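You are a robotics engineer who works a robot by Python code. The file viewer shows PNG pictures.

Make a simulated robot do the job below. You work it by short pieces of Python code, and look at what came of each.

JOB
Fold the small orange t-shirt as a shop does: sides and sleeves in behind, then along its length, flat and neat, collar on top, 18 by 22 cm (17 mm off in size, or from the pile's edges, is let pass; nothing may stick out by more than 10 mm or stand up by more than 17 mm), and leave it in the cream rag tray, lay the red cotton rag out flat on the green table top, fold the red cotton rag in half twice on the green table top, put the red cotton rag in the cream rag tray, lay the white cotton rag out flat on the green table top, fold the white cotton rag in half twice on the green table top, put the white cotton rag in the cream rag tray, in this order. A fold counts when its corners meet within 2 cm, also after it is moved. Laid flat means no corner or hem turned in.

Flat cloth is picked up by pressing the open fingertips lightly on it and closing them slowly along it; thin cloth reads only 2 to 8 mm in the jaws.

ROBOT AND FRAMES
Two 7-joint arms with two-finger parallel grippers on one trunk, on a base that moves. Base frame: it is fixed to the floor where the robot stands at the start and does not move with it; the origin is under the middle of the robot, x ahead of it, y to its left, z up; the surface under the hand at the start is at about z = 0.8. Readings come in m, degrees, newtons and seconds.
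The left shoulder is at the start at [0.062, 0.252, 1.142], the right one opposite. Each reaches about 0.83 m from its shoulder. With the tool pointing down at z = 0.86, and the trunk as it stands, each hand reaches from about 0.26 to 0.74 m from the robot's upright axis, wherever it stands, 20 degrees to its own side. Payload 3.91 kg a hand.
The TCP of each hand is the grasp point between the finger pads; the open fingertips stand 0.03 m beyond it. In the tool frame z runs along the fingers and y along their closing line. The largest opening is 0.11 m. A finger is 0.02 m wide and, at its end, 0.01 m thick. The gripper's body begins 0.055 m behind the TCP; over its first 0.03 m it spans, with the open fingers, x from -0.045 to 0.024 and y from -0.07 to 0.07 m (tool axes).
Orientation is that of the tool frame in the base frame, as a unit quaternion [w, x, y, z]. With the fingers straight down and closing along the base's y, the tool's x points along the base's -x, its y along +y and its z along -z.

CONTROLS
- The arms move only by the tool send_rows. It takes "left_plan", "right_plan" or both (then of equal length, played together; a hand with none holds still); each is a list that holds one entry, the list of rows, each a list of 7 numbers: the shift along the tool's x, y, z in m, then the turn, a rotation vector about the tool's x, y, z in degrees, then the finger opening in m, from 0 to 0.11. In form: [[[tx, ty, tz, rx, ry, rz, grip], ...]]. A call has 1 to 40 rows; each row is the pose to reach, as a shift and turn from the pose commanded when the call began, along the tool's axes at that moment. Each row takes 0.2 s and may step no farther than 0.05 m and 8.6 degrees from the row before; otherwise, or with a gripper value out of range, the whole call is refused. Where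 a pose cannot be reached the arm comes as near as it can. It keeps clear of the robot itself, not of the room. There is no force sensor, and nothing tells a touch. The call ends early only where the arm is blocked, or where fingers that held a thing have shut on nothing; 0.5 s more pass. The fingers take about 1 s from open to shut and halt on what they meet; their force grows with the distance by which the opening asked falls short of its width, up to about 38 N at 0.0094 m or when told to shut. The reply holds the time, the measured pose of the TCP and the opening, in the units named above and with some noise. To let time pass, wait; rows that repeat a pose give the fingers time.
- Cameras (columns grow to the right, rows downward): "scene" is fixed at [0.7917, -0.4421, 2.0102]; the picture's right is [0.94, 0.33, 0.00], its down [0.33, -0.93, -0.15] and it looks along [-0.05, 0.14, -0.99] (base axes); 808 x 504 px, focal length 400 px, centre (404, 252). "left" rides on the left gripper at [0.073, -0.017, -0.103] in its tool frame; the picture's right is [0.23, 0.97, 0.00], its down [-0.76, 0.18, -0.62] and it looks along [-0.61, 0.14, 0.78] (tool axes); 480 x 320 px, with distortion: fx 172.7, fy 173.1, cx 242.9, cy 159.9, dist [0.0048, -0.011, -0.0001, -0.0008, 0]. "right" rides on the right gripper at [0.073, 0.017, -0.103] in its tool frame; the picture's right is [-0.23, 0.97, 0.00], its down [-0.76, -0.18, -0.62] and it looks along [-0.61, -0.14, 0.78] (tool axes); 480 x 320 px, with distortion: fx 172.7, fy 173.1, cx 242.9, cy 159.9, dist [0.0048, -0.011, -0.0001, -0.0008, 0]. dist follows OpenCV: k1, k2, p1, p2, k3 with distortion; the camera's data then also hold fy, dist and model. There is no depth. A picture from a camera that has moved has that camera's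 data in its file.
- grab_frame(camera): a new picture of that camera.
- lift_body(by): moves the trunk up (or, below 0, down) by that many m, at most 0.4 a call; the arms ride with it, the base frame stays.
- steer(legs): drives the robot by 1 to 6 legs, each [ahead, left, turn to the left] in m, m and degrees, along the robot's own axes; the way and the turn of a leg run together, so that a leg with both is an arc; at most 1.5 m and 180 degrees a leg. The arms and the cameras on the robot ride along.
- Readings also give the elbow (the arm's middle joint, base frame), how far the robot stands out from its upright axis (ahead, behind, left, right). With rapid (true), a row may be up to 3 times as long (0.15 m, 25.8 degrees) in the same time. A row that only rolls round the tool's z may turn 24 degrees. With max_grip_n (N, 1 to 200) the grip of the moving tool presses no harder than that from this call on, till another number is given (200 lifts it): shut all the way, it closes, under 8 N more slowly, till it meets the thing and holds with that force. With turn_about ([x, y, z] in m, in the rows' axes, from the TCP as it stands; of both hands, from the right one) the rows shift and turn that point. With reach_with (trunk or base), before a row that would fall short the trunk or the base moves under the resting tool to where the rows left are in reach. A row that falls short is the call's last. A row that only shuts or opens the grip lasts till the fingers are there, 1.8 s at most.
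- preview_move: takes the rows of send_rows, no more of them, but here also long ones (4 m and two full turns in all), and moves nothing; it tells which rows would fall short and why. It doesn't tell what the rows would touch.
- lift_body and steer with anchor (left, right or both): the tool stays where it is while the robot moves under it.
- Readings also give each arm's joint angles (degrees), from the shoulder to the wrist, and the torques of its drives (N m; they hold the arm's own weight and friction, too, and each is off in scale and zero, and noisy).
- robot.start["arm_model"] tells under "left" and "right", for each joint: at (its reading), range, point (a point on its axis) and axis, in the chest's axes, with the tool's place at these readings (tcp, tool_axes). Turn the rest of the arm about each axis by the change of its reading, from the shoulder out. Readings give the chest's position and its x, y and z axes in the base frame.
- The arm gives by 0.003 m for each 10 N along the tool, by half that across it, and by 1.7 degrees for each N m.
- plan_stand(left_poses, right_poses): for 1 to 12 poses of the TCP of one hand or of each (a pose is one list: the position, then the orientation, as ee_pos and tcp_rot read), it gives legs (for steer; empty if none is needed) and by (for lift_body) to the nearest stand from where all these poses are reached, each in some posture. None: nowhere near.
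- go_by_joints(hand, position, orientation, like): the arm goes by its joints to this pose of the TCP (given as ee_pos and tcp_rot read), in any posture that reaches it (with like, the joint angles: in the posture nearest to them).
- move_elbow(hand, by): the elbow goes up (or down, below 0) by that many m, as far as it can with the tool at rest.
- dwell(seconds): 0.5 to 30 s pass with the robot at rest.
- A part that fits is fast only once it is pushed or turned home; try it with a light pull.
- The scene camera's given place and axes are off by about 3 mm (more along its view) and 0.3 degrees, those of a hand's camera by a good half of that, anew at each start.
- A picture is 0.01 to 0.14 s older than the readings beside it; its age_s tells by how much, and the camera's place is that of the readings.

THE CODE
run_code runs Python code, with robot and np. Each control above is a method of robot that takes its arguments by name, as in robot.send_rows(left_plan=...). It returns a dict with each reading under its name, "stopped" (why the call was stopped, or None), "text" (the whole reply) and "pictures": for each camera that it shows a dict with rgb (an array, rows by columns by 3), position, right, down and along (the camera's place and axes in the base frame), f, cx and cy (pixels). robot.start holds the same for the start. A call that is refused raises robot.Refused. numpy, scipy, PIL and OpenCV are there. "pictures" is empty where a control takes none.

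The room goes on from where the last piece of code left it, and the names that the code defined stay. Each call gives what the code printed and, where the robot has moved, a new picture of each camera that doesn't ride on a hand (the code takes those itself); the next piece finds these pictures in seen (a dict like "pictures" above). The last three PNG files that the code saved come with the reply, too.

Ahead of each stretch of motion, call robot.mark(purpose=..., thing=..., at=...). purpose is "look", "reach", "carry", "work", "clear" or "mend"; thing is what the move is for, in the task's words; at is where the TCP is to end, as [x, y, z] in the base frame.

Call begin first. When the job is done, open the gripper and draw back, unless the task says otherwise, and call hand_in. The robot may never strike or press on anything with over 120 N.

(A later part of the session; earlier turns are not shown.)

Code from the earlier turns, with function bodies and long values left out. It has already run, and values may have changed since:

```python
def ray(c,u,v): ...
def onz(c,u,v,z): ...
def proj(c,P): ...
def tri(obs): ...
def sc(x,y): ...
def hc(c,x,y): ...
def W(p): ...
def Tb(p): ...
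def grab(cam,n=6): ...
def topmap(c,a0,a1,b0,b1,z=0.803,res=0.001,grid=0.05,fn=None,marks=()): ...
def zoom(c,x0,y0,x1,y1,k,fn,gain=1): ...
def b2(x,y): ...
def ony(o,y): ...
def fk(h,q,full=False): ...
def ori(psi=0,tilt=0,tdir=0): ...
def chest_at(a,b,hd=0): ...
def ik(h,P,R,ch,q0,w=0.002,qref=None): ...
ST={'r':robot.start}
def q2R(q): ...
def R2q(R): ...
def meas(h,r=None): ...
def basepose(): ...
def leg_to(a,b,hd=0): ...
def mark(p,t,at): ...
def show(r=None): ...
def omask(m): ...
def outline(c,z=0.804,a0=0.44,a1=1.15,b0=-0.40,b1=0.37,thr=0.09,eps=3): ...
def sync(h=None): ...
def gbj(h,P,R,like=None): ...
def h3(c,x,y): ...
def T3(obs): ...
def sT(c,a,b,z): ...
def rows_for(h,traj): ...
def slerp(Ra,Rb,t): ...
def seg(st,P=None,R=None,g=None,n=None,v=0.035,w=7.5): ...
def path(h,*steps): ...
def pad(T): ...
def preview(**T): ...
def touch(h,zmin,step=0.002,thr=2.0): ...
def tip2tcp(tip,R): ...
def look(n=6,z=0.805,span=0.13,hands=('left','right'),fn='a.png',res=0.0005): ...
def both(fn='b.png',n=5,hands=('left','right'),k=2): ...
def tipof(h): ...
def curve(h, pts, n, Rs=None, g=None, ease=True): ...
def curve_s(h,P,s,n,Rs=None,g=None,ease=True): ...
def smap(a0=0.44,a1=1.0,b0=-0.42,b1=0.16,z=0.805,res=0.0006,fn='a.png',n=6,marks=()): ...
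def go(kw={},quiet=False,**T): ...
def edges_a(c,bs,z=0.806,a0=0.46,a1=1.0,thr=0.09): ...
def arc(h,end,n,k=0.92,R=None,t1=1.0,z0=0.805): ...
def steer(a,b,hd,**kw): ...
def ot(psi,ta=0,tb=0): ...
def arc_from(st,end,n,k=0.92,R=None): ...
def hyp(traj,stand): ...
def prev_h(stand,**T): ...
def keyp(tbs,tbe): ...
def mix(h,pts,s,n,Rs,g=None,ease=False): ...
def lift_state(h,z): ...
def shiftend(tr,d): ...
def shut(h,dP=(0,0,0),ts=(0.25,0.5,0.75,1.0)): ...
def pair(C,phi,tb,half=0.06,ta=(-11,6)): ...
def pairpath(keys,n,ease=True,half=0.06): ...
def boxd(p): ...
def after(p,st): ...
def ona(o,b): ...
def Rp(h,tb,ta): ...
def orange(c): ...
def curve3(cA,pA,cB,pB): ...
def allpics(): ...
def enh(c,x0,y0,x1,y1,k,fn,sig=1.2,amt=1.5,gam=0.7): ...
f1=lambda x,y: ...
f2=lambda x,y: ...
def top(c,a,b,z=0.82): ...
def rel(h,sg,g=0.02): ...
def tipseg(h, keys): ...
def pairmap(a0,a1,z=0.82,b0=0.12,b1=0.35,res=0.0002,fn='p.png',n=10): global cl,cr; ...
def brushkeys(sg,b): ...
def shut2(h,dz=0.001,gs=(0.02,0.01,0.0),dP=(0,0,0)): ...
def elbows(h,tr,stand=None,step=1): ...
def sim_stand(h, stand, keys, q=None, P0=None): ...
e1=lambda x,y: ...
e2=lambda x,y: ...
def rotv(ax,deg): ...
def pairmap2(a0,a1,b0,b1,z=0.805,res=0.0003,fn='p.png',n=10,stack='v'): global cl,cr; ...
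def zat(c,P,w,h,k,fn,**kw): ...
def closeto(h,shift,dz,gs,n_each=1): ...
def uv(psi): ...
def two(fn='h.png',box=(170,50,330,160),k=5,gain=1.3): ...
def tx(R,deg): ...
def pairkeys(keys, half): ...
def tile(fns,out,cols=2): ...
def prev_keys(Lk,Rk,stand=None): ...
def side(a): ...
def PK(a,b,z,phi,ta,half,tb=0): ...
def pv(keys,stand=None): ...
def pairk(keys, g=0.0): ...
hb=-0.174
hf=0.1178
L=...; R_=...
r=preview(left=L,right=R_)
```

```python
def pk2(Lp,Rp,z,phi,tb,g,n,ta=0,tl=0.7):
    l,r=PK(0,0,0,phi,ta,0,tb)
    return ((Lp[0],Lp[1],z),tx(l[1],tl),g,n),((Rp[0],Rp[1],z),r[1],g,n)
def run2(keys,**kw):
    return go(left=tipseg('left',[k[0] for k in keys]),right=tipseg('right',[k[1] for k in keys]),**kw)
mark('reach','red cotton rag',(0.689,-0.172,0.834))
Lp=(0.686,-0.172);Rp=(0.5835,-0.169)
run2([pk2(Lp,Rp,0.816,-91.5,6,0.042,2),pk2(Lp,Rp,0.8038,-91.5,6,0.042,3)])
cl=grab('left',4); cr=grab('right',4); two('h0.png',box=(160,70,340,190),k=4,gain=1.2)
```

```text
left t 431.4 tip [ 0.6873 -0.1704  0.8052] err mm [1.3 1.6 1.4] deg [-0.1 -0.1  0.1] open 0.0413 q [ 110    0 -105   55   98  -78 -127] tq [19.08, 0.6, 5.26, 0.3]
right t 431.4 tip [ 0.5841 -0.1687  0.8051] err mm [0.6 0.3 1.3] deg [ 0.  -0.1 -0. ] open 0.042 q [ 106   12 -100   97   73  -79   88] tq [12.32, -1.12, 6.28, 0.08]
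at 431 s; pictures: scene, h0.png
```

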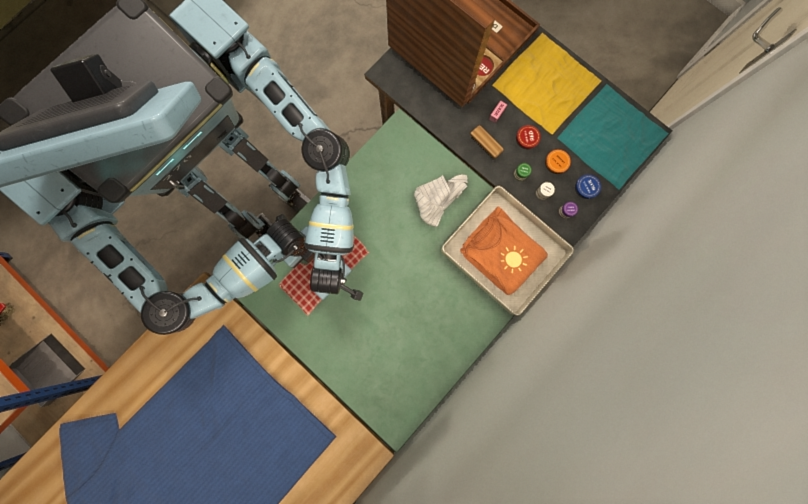

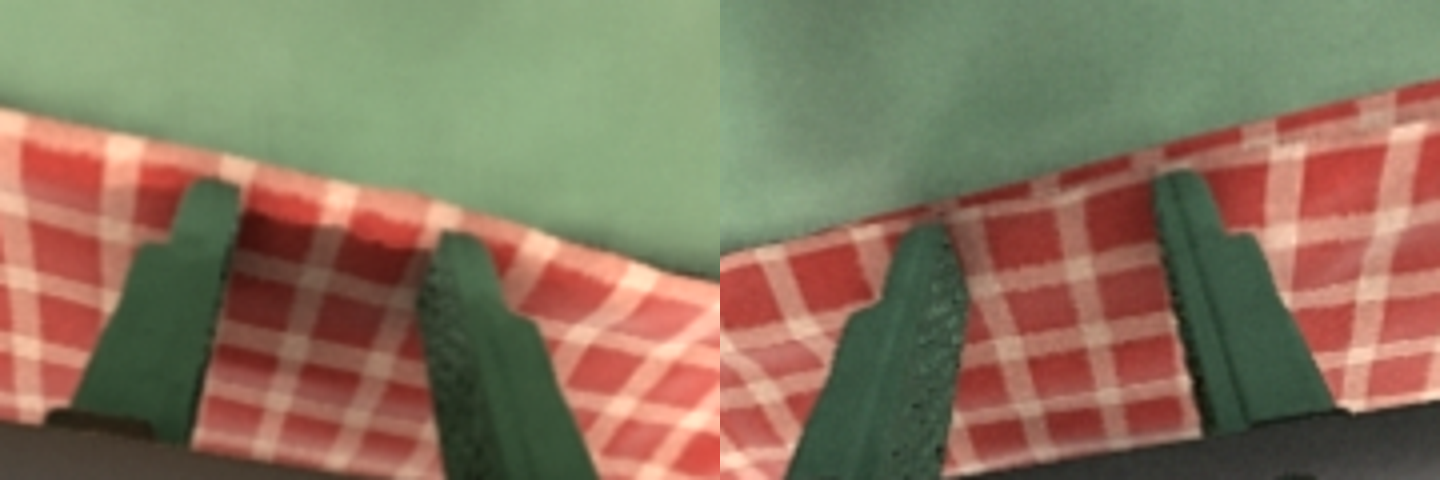

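```python
ks=[pk2(Lp,Rp,0.8036,-91.5,6-0.6*(i+1),g,1) for i,g in enumerate([0.036,0.030,0.024,0.018,0.012,0.0])]
ks.append(pk2(Lp,Rp,0.8036,-91.5,2.4,0.0,1))
run2(ks)
cl=grab('left',6); cr=grab('right',6); two('h.png',box=(160,70,340,190),k=4,gain=1.2)
pairmap2(0.54,0.73,-0.33,-0.01,z=0.806,res=0.0003,stack='v')
```

```text
left t 433.5 tip [ 0.6868 -0.1718  0.8043] err mm [0.7 0.3 0.7] deg [-0.3 -0.2 -0.3] open 0.0132 q [ 111    2 -106   60   95  -75 -123] tq [19.81, 1.4, 5.12, -0.28]
right t 433.5 tip [ 0.5845 -0.1679  0.8044] err mm [1.1 1.2 0.8] deg [-0.1  0.   0.2] open 0.0134 q [106  12 -99  94  77 -80  85] tq [12.62, 0.5, 6.19, 0.14]
cams [ 0.7643 -0.158   0.935 ] [ 0.5078 -0.1495  0.9341]
at 434 s; pictures: scene, h.png, p.png
```

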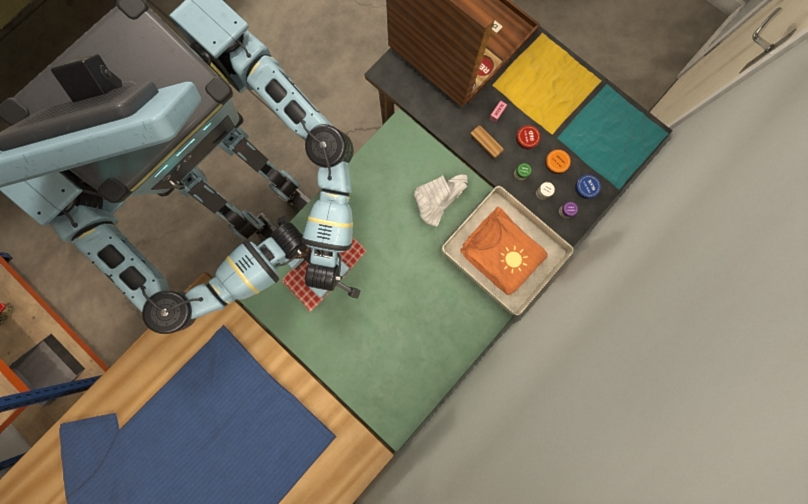

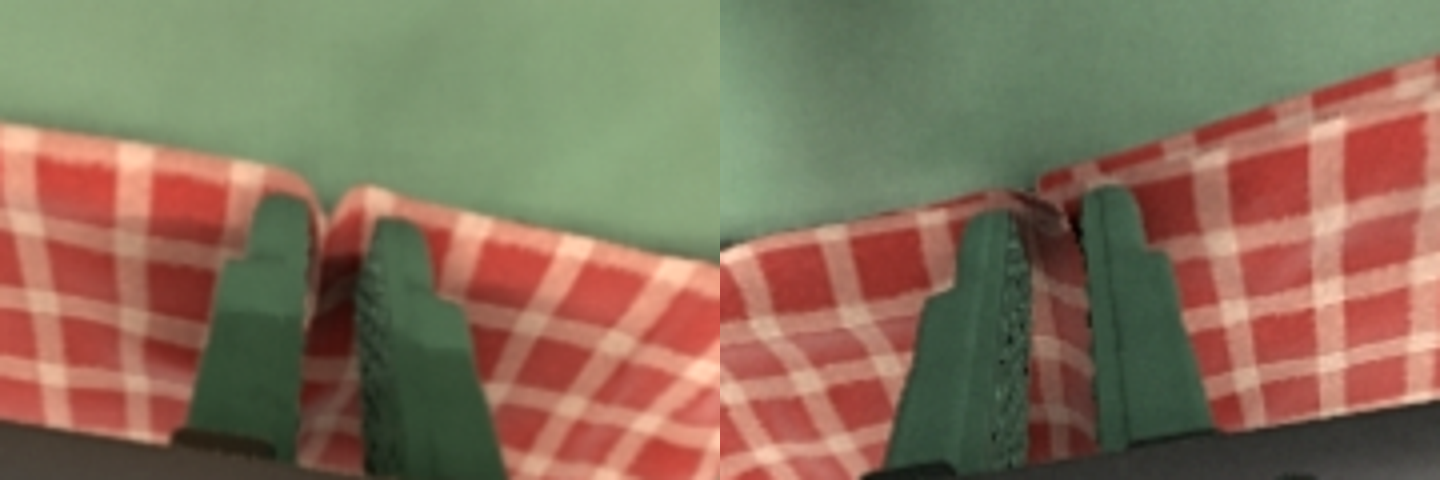

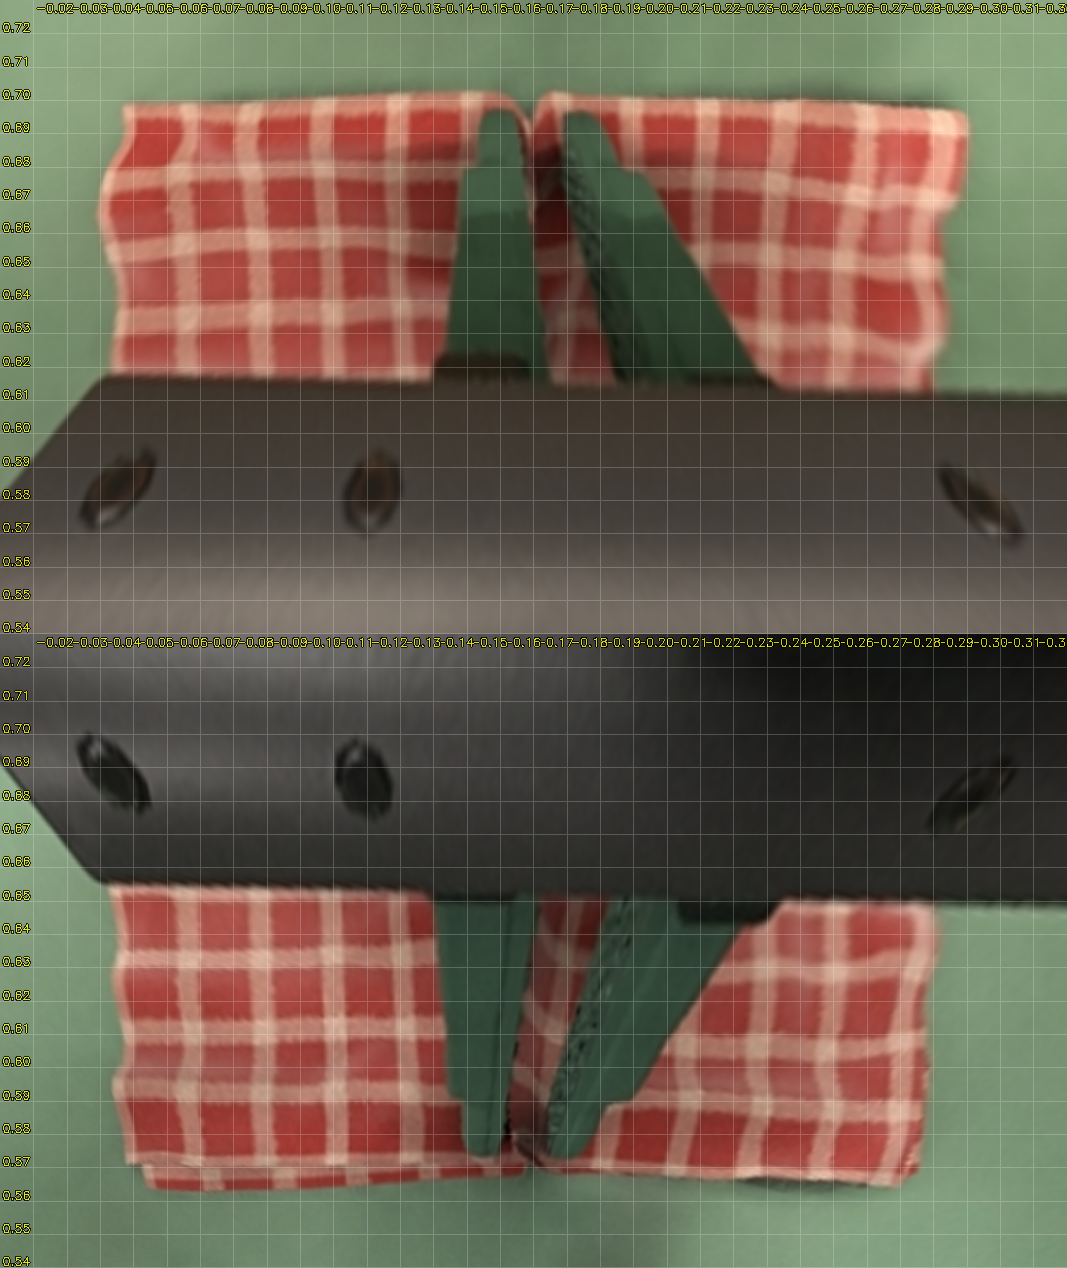

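```python
run2([pk2(Lp,Rp,0.8036,-91.5,2.4,0.0,1)])
cl=grab('left',6); cr=grab('right',6); two('h.png',box=(160,70,340,190),k=4,gain=1.2)
pairmap2(0.54,0.73,-0.33,-0.01,z=0.806,res=0.0003,stack='v')
```

```text
left t 434.1 tip [ 0.6868 -0.1712  0.8043] err mm [0.7 0.9 0.7] deg [-0.1 -0.2 -0.1] open 0.0017 q [ 110    2 -106   61   95  -76 -123] tq [19.69, 0.96, 5.44, 0.03]
right t 434.1 tip [ 0.5847 -0.1685  0.8044] err mm [1.1 0.4 0.8] deg [ 0.1 -0.3  0.2] open 0.0029 q [106  12 -99  94  76 -80  85] tq [12.65, -0.72, 6.36, 0.58]
cams [ 0.7643 -0.1579  0.9349] [ 0.5074 -0.1499  0.934 ]
at 434 s; pictures: scene, h.png, p.png
```

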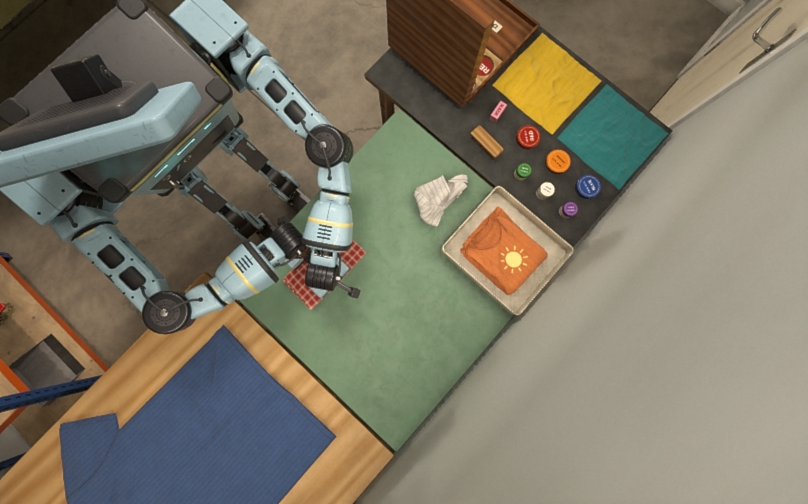

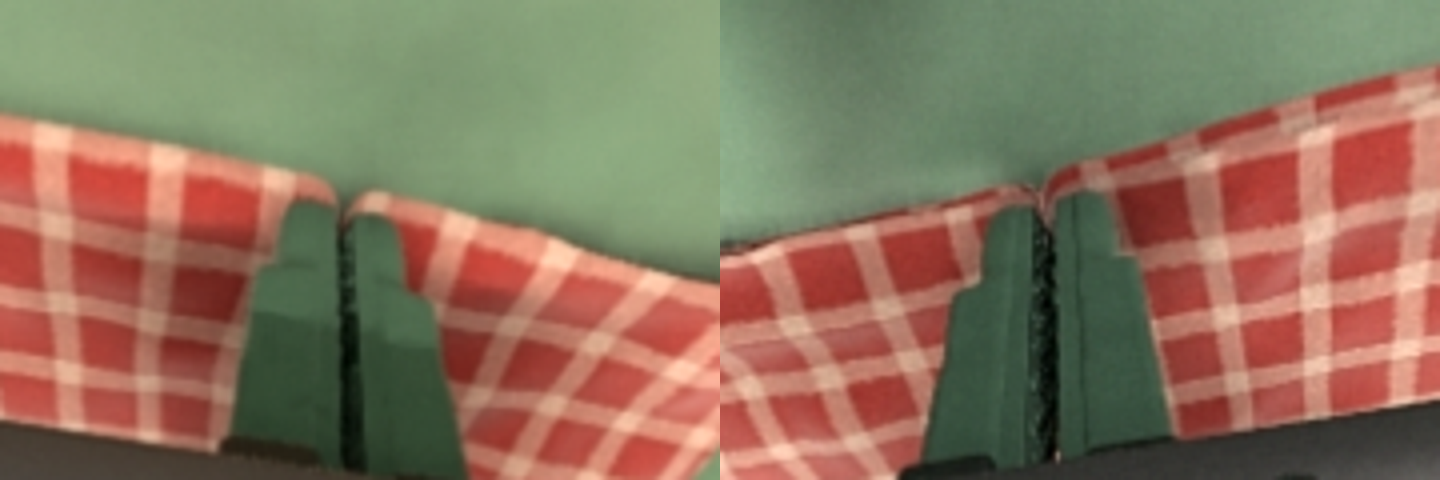

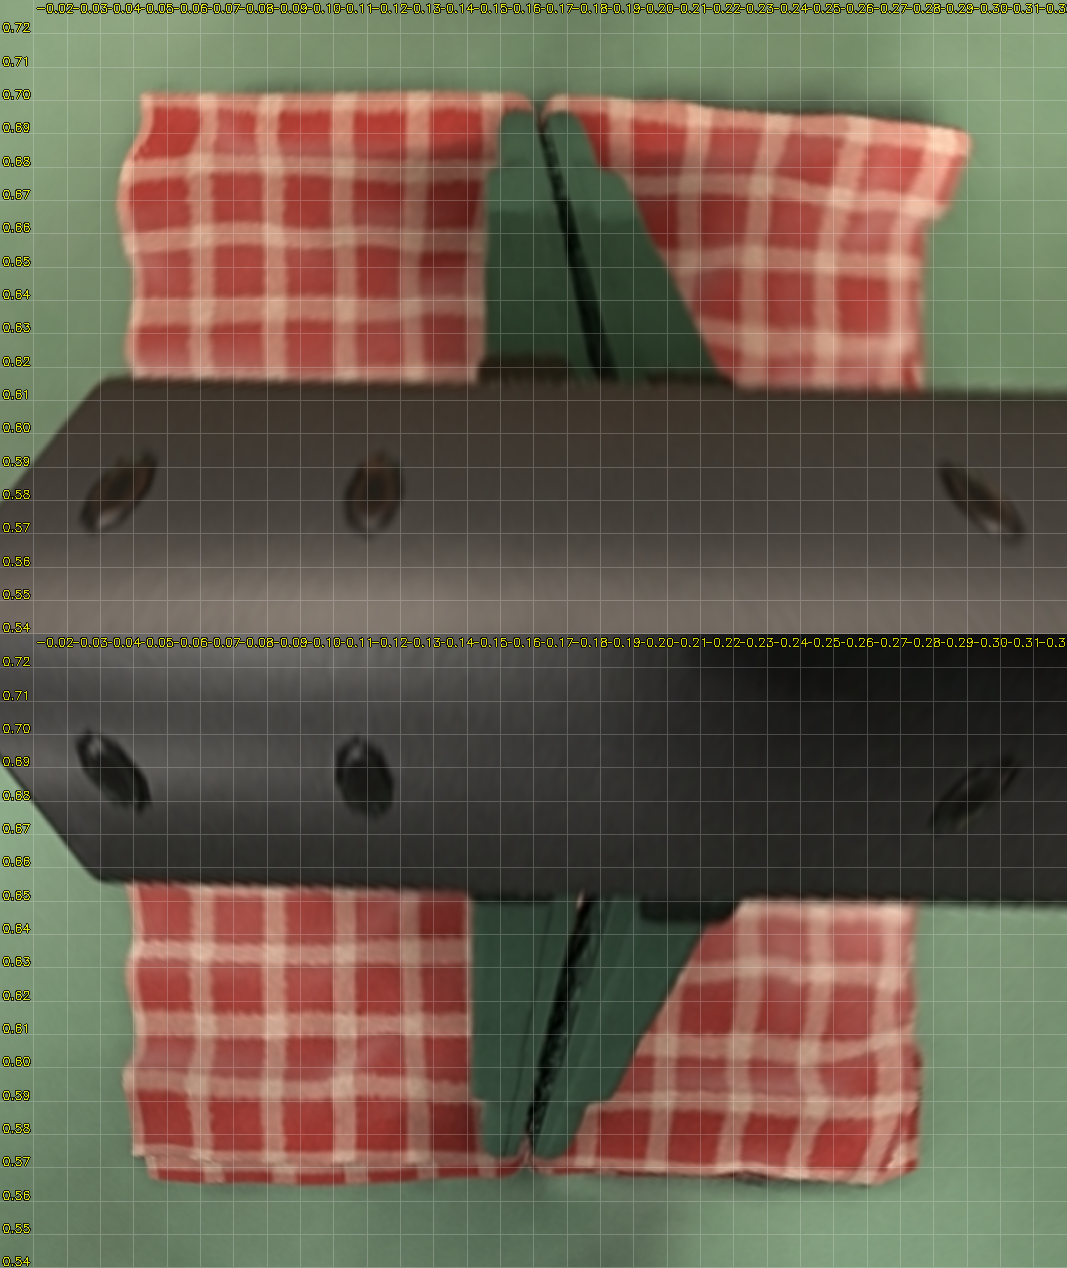

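```python
mark('work','red cotton rag',(0.63,-0.115,0.838))
h2=0.0515; hb=-0.168
L,R_=pairk([(0.635,-0.1705,0.815,-91.5,0,h2,3,1),(0.636,-0.170,0.87,-90,0,h2,4,3),(0.64,-0.170,0.925,-80,0,h2,4,3),(0.66,-0.169,0.942,-58,2,h2,4,3),(0.73,hb,0.944,-15,10,h2,4,6),(0.775,hb,0.942,0,15,h2,4,3),(0.778,hb,0.940,0,15,h2,4,2)])
r=preview(left=L,right=R_)
pv([(0.778,hb,0.94,0,15,h2,4),(0.63,hb,0.812,0,22,h2,4)])
if 'every row' in r['text']:
    go(left=L,right=R_)
    cs=both('b.png',5); cl,cr=cs['left'],cs['right']; two('h.png',box=(190,50,300,150),k=6,gain=1.2)
```

```text
every row is in reach
every row is in reach
left t 438.9 tip [ 0.7789 -0.1158  0.9385] err mm [ 0.9  0.6 -1.5] deg [ 0.2  0.  -0.1] open 0.0019 q [ 126   12 -107   67   95  -68  -35] tq [22.75, 2.11, 6.99, -1.43]
right t 438.9 tip [ 0.7791 -0.2193  0.9393] err mm [ 1.1  0.4 -0.7] deg [-0.3 -0.1 -0.2] open 0.0031 q [117  12 -92  66  82 -77 -35] tq [17.42, 0.97, 7.09, -0.61]
at 439 s; pictures: scene, b.png, h.png
```

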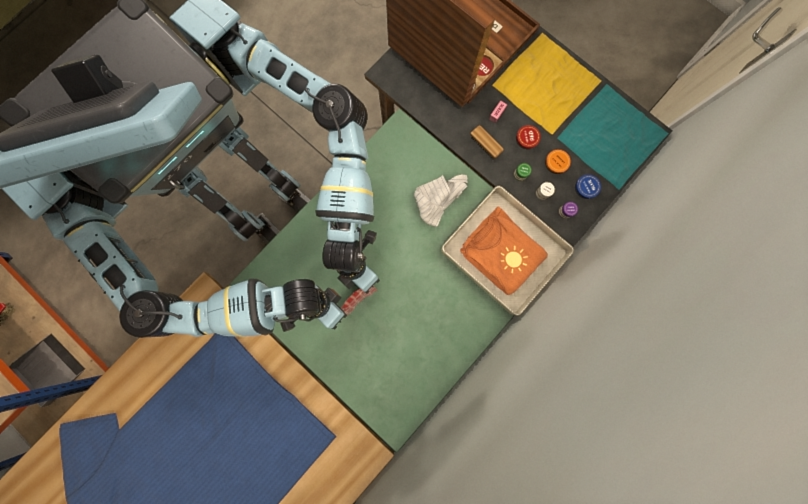

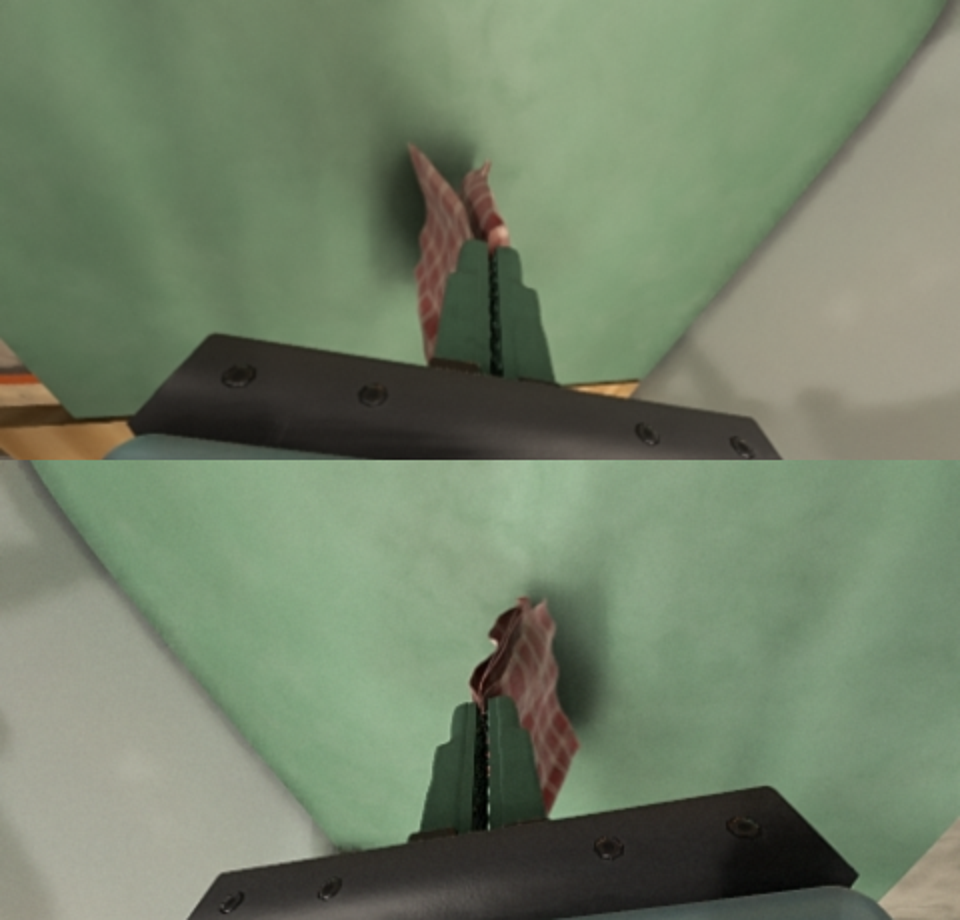

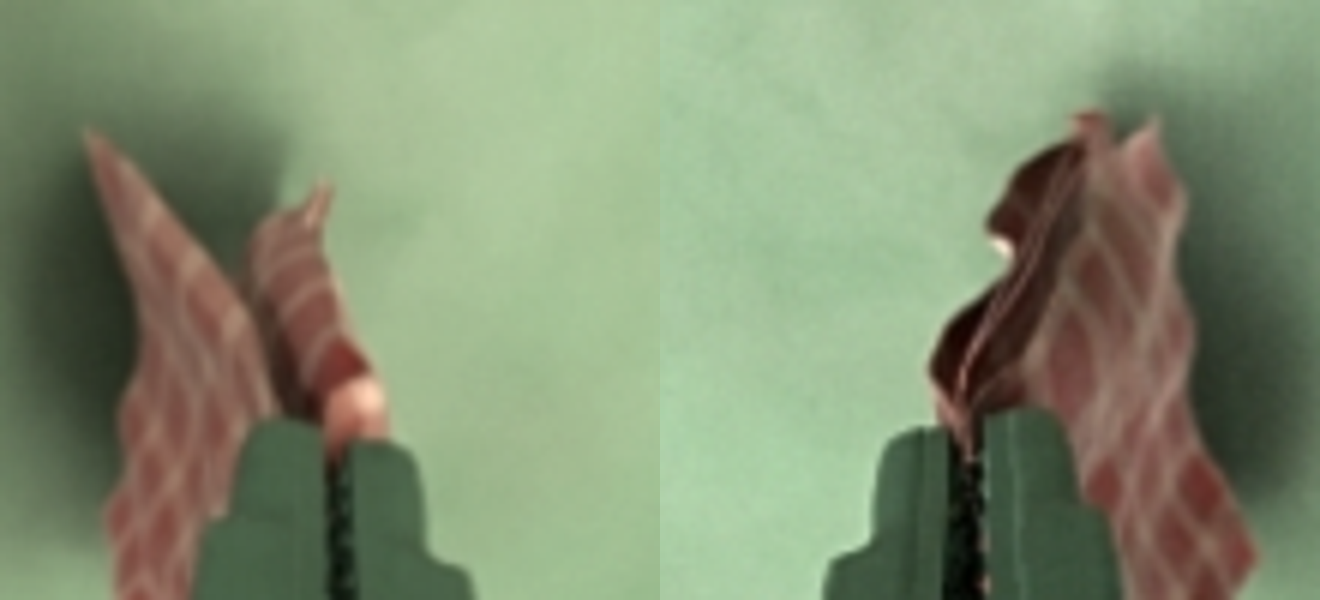

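```python
for nm,c_,pts in(('L',cl,[(88,130),(135,290),(108,520),(325,183),(255,240),(245,300),(340,370)]),('R',cr,[(1150-660,120),(1185-660,200),(1195-660,350),(1260-660,555),(1085-660,115),(990-660,220)])):
    for x,y in pts:
        u,v=190+(x+.5)/6-.5,50+(y+.5)/6-.5
        print(nm,(x,y),[Tb(onz(c_,u,v,z)).round(3)[:2].tolist() for z in(0.825,0.85,0.88,0.91)])
```

```text
L (88, 130) [[0.754, -0.108], [0.751, -0.1], [0.748, -0.091], [0.745, -0.081]]
L (135, 290) [[0.767, -0.141], [0.763, -0.13], [0.758, -0.116], [0.753, -0.102]]
L (108, 520) [[0.767, -0.207], [0.763, -0.188], [0.758, -0.166], [0.753, -0.144]]
L (325, 183) [[0.806, -0.111], [0.798, -0.103], [0.788, -0.093], [0.778, -0.083]]
L (255, 240) [[0.793, -0.126], [0.786, -0.116], [0.778, -0.104], [0.77, -0.093]]
L (245, 300) [[0.793, -0.141], [0.786, -0.129], [0.778, -0.116], [0.77, -0.102]]
L (340, 370) [[0.821, -0.156], [0.811, -0.143], [0.8, -0.128], [0.788, -0.112]]
R (490, 120) [[0.768, -0.232], [0.764, -0.239], [0.759, -0.248], [0.754, -0.256]]
R (525, 200) [[0.762, -0.214], [0.759, -0.224], [0.755, -0.235], [0.751, -0.246]]
R (535, 350) [[0.764, -0.179], [0.76, -0.192], [0.756, -0.208], [0.751, -0.223]]
R (600, 555) [[0.752, -0.116], [0.749, -0.136], [0.746, -0.16], [0.744, -0.183]]
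R (425, 115) [[0.781, -0.235], [0.776, -0.242], [0.769, -0.25], [0.763, -0.258]]
R (330, 220) [[0.807, -0.216], [0.799, -0.225], [0.789, -0.236], [0.779, -0.247]]
at 439 s; pictures: none, as the robot has not moved
```

```python
mark('work','red cotton rag',(0.60,-0.115,0.838))
L,R_=pairk([(0.768,hb,0.926,0,19,h2,4,1),(0.737,hb,0.914,0,23,h2,4,1),(0.705,hb,0.903,0,25,h2,4,1),(0.665,hb,0.870,0,25,h2,4,3),(0.63,hb,0.835,0,24,h2,4,3),(0.61,hb,0.814,0,22,h2,4,3)])
go(left=L,right=R_)
cl=grab('left',12); cr=grab('right',12)
fl=zat(cl,(0.675,-0.11,0.808),120,80,7,'l2.png'); fr=zat(cr,(0.675,-0.225,0.808),120,80,7,'r2.png'); tile(['l2.png','r2.png'],'h.png')
c=smap(0.55,0.78,-0.27,-0.05,z=0.81,res=0.00025,n=12)
```

```text
left t 442.1 tip [ 0.611  -0.1151  0.8131] err mm [ 1.1  1.4 -0.8] deg [ 0.1  0.2 -0.2] open 0.0019 q [ 122   20 -120  112   59  -61   13] tq [18.16, 0.7, 7.31, -0.09]
right t 442.1 tip [ 0.6108 -0.2196  0.8131] err mm [ 0.7 -0.2 -0.9] deg [ 0.1 -0.2  0.1] open 0.0031 q [ 108   24 -105  111   54  -73    5] tq [12.84, 0.7, 7.59, 0.1]
l2.png 240 82 7
r2.png 126 82 7
at 442 s; pictures: scene, h.png, a.png
```

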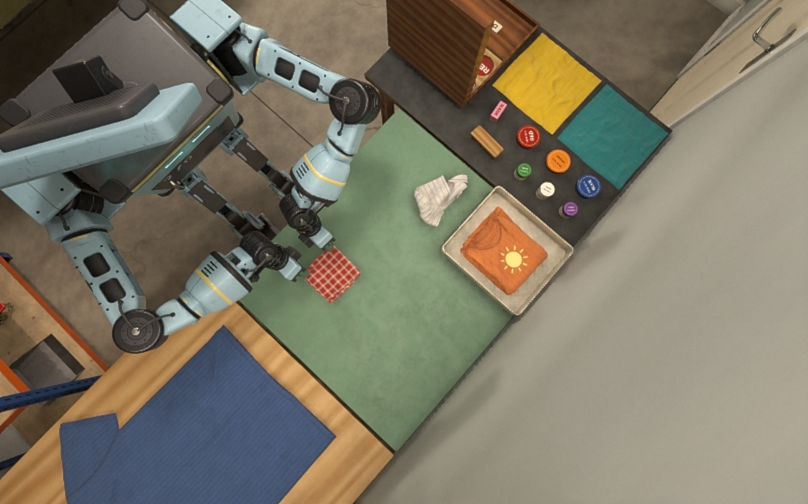

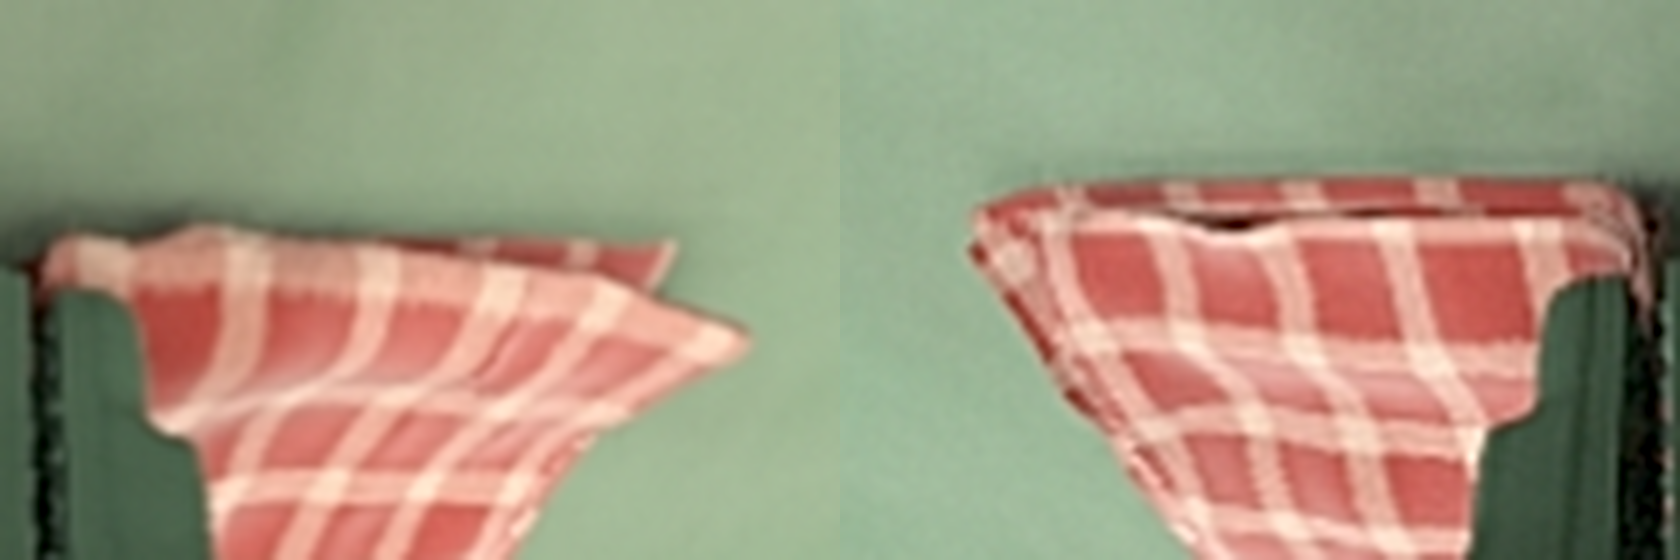

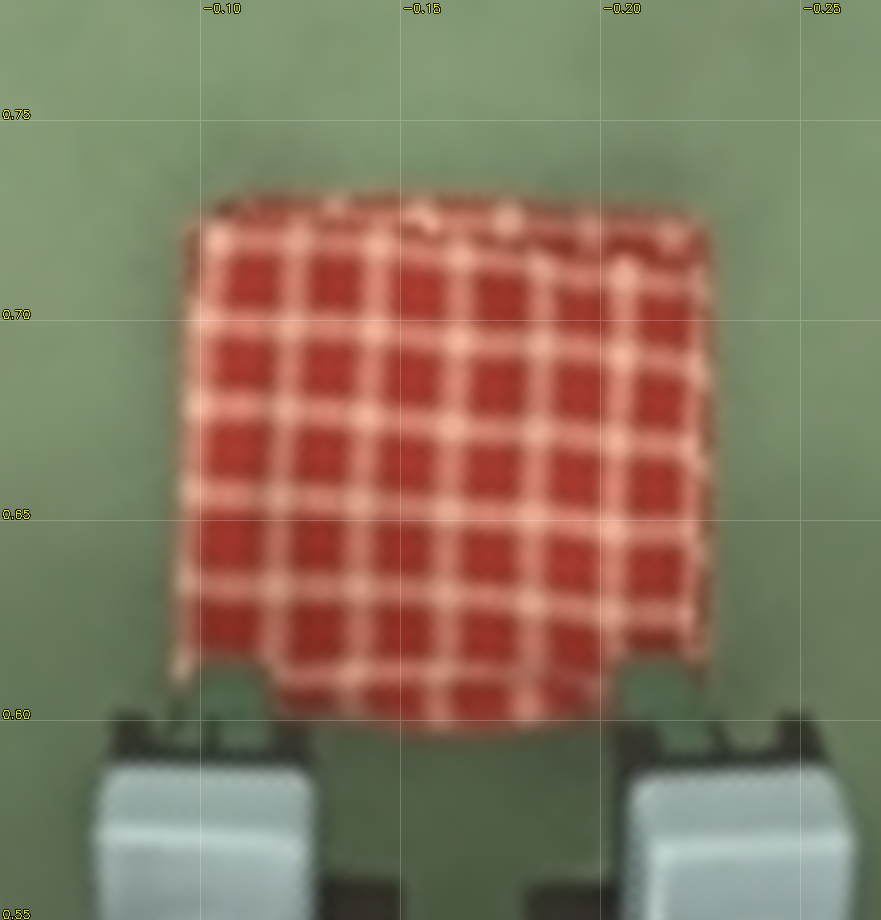

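```python
mark('clear','red cotton rag',(0.60,-0.115,0.88))
L,R_=pairk([(0.609,hb,0.8155,0,22,h2,4,2,0.014),(0.607,hb,0.820,0,21,h2,4,2,0.022),(0.603,hb,0.838,0,16,h2,4,2,0.03),(0.606,hb,0.852,0,9,h2,4,2,0.036)])
go(left=L,right=R_)
cl=grab('left',12); cr=grab('right',12)
fl=zat(cl,(0.66,-0.115,0.808),120,80,7,'l2.png'); fr=zat(cr,(0.66,-0.22,0.808),120,80,7,'r2.png'); tile(['l2.png','r2.png'],'h.png')
pairmap2(0.57,0.76,-0.25,-0.08,z=0.808,res=0.00025,stack='h')
c=smap(0.55,0.78,-0.27,-0.05,z=0.81,res=0.00025,n=12)
```

```text
left t 445.7 tip [ 0.6069 -0.1151  0.8516] err mm [ 0.9  1.3 -0.4] deg [0.1 0.2 0.2] open 0.036 q [ 125   21 -115  106   84  -62   -4] tq [18.03, 1.37, 7.52, -0.63]
right t 445.7 tip [ 0.6071 -0.2196  0.8514] err mm [ 1.  -0.1 -0.6] deg [-0.2 -0.2  0.2] open 0.0355 q [112  24 -98 105  75 -76  -7] tq [14.03, -0.64, 7.94, 0.03]
l2.png 224 74 7
r2.png 143 74 7
cams [ 0.5695 -0.034   0.9753] [ 0.5711 -0.3011  0.9748]
at 446 s; pictures: scene, h.png, p.png, a.png
```

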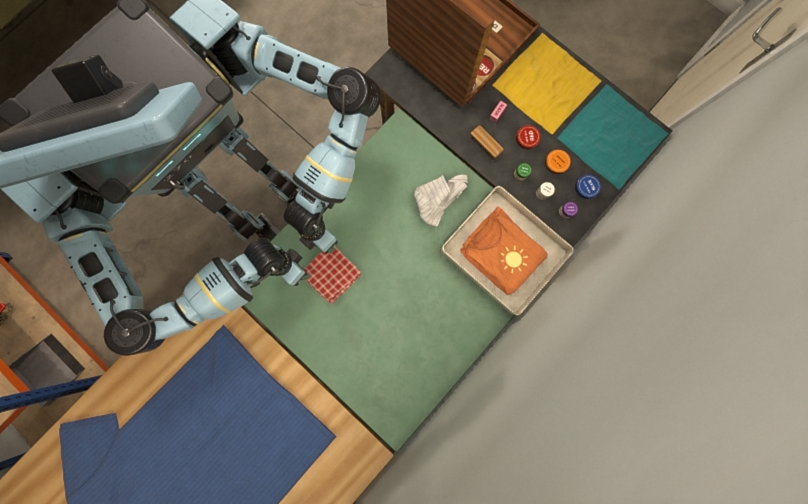

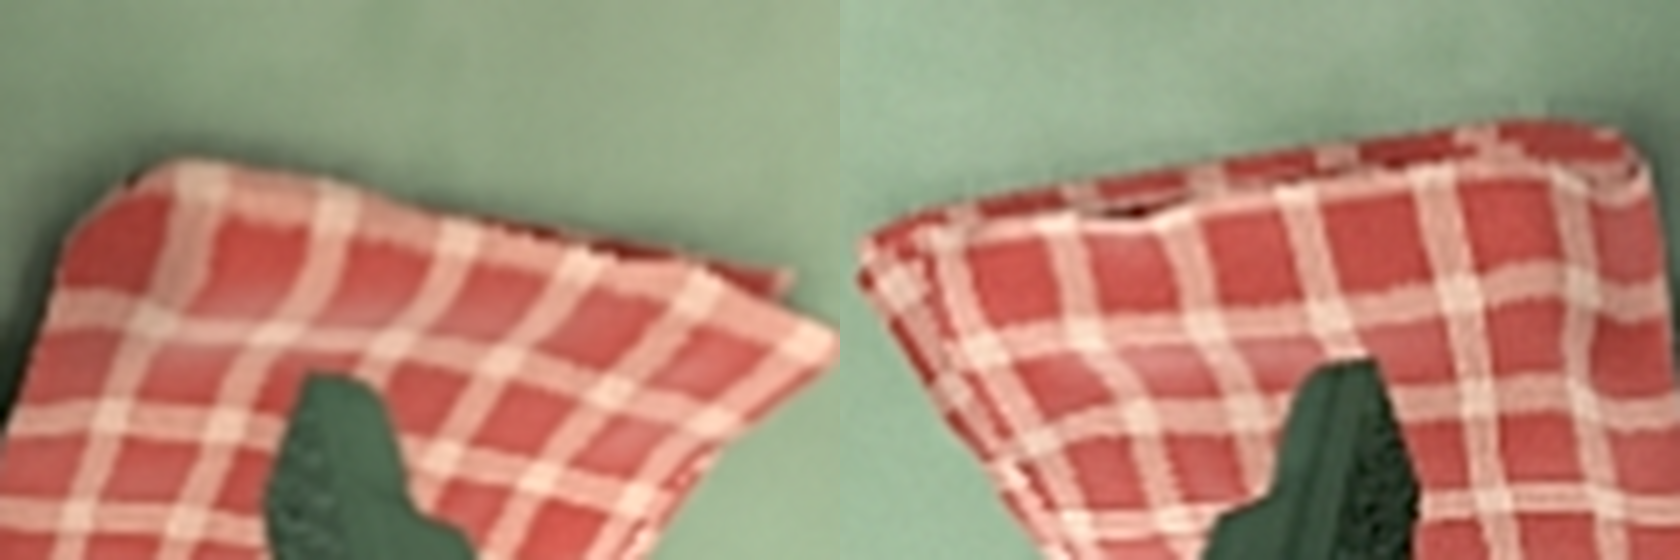

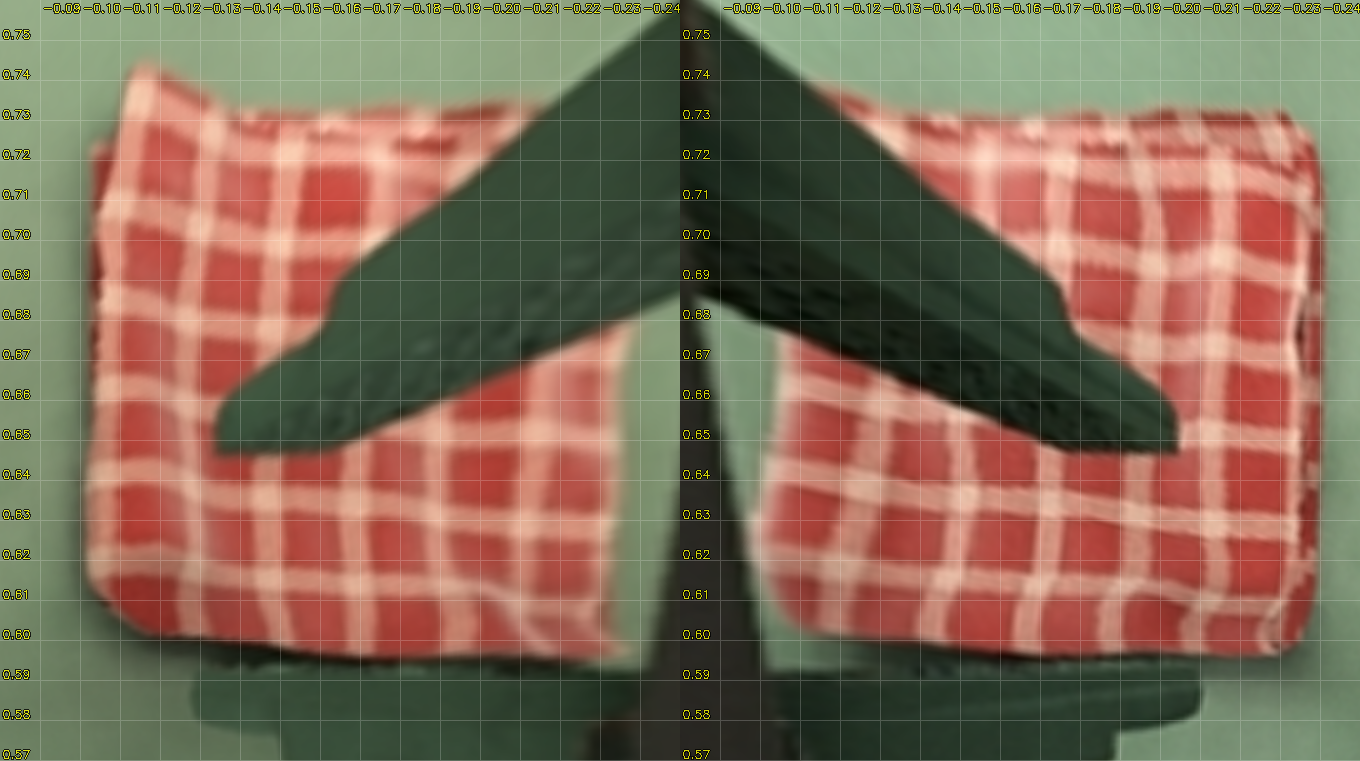

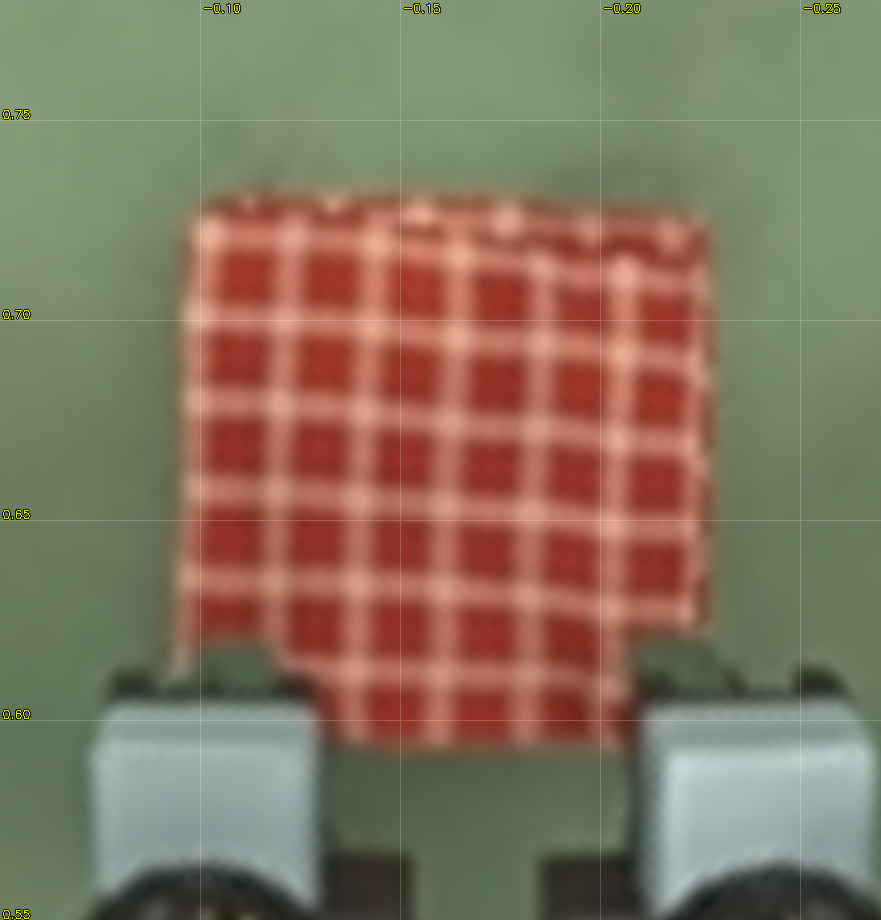

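```python
tb_=0.232
for stand in((0.282,-0.011,14.1),(0.29,0.02,12),(0.30,0.05,8)):
  for ta in(25,32,40):
    print(stand,ta,end=' ')
    pv([(0.90,0.15,1.0,10,15,h2,4),(1.0,tb_,1.0,0,ta,h2,4),(1.06,tb_,0.965,0,ta+4,h2,4),(0.99,tb_,0.90,0,ta,h2,4),(0.93,tb_,0.842,0,28,h2,4)],stand)
print(ST['r']['text'])
```

```text
(0.282, -0.011, 14.1) 25 left hand would fall short: row 3, 4 (row 3: the arm is stretched; short by 0.049 m and 3.0 degrees; another posture of the arm reaches the last pose; with reach_with the robot looks for a place from which the rows are in reach)
right hand would fall short: row 2, 3, 4 (row 2: the arm would meet the robot's body; short by 0.011 m and 1.0 degrees; another posture of the arm reaches the last pose; with reach_with the robot looks for a place from which the rows are in reach)
(0.282, -0.011, 14.1) 32 left hand would fall short: row 3 (row 3: the arm is stretched; short by 0.013 m and 1.0 degrees; another posture of the arm reaches the last pose; with reach_with the robot looks for a place from which the rows are in reach)
right hand would fall short: row 3, 4 (row 3: the arm would meet the robot's body; short by 0.052 m and 3.0 degrees; another posture of the arm reaches the last pose; with reach_with the robot looks for a place from which the rows are in reach)
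(0.282, -0.011, 14.1) 40 right hand would fall short: row 3 (row 3: the arm would meet the robot's body; short by 0.014 m and 1.0 degrees; another posture of the arm reaches the last pose; with reach_with the robot looks for a place from which the rows are in reach)
(0.29, 0.02, 12) 25 left hand would fall short: row 3 (row 3: the arm is stretched; short by 0.018 m and 1.0 degrees; another posture of the arm reaches the last pose; with reach_with the robot looks for a place from which the rows are in reach)
right hand would fall short: row 3, 4 (row 3: the arm is stretched; short by 0.054 m and 3.0 degrees; another posture of the arm reaches the last pose; with reach_with the robot looks for a place from which the rows are in reach)
(0.29, 0.02, 12) 32 right hand would fall short: row 3 (row 3: the arm would meet the robot's body; short by 0.017 m and 1.0 degrees; another posture of the arm reaches the last pose; with reach_with the robot looks for a place from which the rows are in reach)
(0.29, 0.02, 12) 40 every row is in reach
(0.3, 0.05, 8) 25 right hand would fall short: row 3 (row 3: the arm would meet the robot's body; short by 0.043 m and 2.0 degrees; the last pose is in reach with the trunk moved by -0.05 m; with reach_with the robot looks for a place from which the rows are in reach)
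(0.3, 0.05, 8) 32 right hand would fall short: row 3 (row 3: the arm would meet the robot's body; short by 0.007 m and 0.0 degrees; the last pose is in reach with the trunk moved by -0.05 m; with reach_with the robot looks for a place from which the rows are in reach)
(0.3, 0.05, 8) 40 every row is in reach
time: 445.7
left_ee_pos: [0.5096, -0.3403, 0.8812]
left_tcp_rot: [0.083, 0.832, 0.548, 0.014]
left_opening: 0.036
left_joint angles: [125.4, 21.4, -115.0, 105.9, 83.8, -62.1, -4.2]
left_joint torques: [18.03, 1.37, 7.52, -0.63, -0.25, 0.09, -0.04]
left_elbow: [0.5329, -0.035, 1.187]
right_ee_pos: [0.4671, -0.4402, 0.881]
right_tcp_rot: [0.072, -0.553, 0.828, -0.048]
right_opening: 0.0355
right_joint angles: [111.7, 23.8, -98.5, 105.1, 74.8, -76.1, -6.8]
right_joint torques: [14.03, -0.64, 7.94, 0.03, -0.13, 0.03, -0.12]
right_elbow: [0.2519, -0.6839, 1.1189]
left joints allow a turn about the tool's z of: [160.0, -180.0]
right joints allow a turn about the tool's z of: [200.0, -160.0]
trunk travel left (down, up): [-0.409, 0.105]
robot x, y, heading: [0.0466, -0.2037, -23.2]
stands out: [0.53, 0.29, 0.42, 0.42]
chest position: [0.0875, -0.2229, 1.1548]
chest axes: [[0.8267, -0.3549, -0.4366], [0.3945, 0.9189, 0.0], [0.4012, -0.1723, 0.8997]]
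at 446 s; pictures: scene
```

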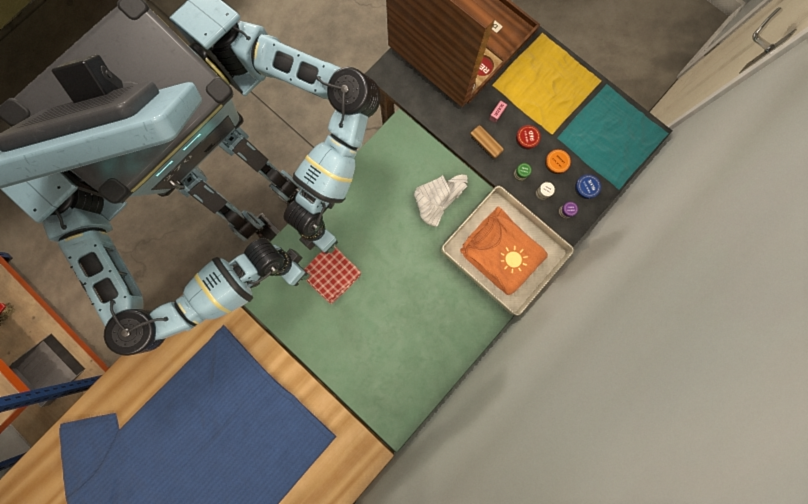

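```python
stand=(0.282,-0.011,14.1)
for ta in(48,52):
    print(stand,ta,end=' ')
    pv([(0.86,0.13,1.01,10,25,h2,4),(0.98,0.225,1.005,0,ta-8,h2,4),(1.055,tb_,0.965,0,ta,h2,4),(0.99,tb_,0.90,0,ta-8,h2,4),(0.93,tb_,0.842,0,32,h2,4)],stand)
keys=[(0.68,-0.168,1.0,0,25,h2,4)]
K=[PK(*k) for k in [(0.84,0.13,1.01,14,25,h2,4),(0.98,0.225,1.005,0,42,h2,4),(1.055,tb_,0.965,0,50,h2,4),(0.99,tb_,0.90,0,42,h2,4),(0.93,tb_,0.842,0,32,h2,4),(0.90,tb_,0.90,0,28,h2,4)]]
for o in sim_stand('left',stand,[(k[0][0],k[0][1],6) for k in K]): print(o)
for o in sim_stand('right',stand,[(k[1][0],k[1][1],6) for k in K]): print(o)
print(leg_to(*stand))
```

```text
(0.282, -0.011, 14.1) 48 every row is in reach
(0.282, -0.011, 14.1) 52 every row is in reach
([0.55, 0.41, 1.26], 'max', [0.56, 0.42, 1.21], 0, [139, 21, -108, 98, 86, -68, -12])
([0.56, 0.43, 1.2], 'max', [0.55, 0.43, 1.23], 0, [129, 23, -108, 72, 81, -45, -49])
([0.59, 0.37, 1.15], 'max', [0.56, 0.42, 1.2], 0, [119, 13, -106, 48, 82, -33, -60])
([0.57, 0.42, 1.15], 'max', [0.57, 0.42, 1.15], 0, [119, 21, -111, 66, 75, -36, -46])
([0.56, 0.43, 1.14], 'max', [0.56, 0.43, 1.14], 0, [118, 24, -113, 74, 77, -41, -45])
([0.54, 0.45, 1.18], 'max', [0.54, 0.45, 1.18], 0, [125, 29, -112, 83, 83, -50, -46])
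([0.73, -0.26, 1.2], 'max', [0.74, -0.27, 1.13], 0, [126, 23, -91, 98, 76, -81, -14])
([0.72, -0.13, 1.18], 'max', [0.73, -0.24, 1.2], 0, [123, -1, -98, 59, 60, -73, -11])
([0.69, -0.07, 1.13], 'max', [0.71, -0.12, 1.17], 0, [116, -11, -102, 32, 54, -57, -19])
([0.71, -0.11, 1.12], 'max', [0.71, -0.11, 1.12], 0, [114, -4, -103, 51, 54, -64, -8])
([0.71, -0.12, 1.1], 'max', [0.71, -0.12, 1.1], 0, [110, -3, -102, 59, 58, -67, -5])
([0.72, -0.13, 1.13], 'max', [0.72, -0.13, 1.13], 0, [115, 0, -98, 67, 64, -75, -5])
[0.1777507157163507, 0.1378552296288582, 14.199999999999998]
at 446 s; pictures: scene
```

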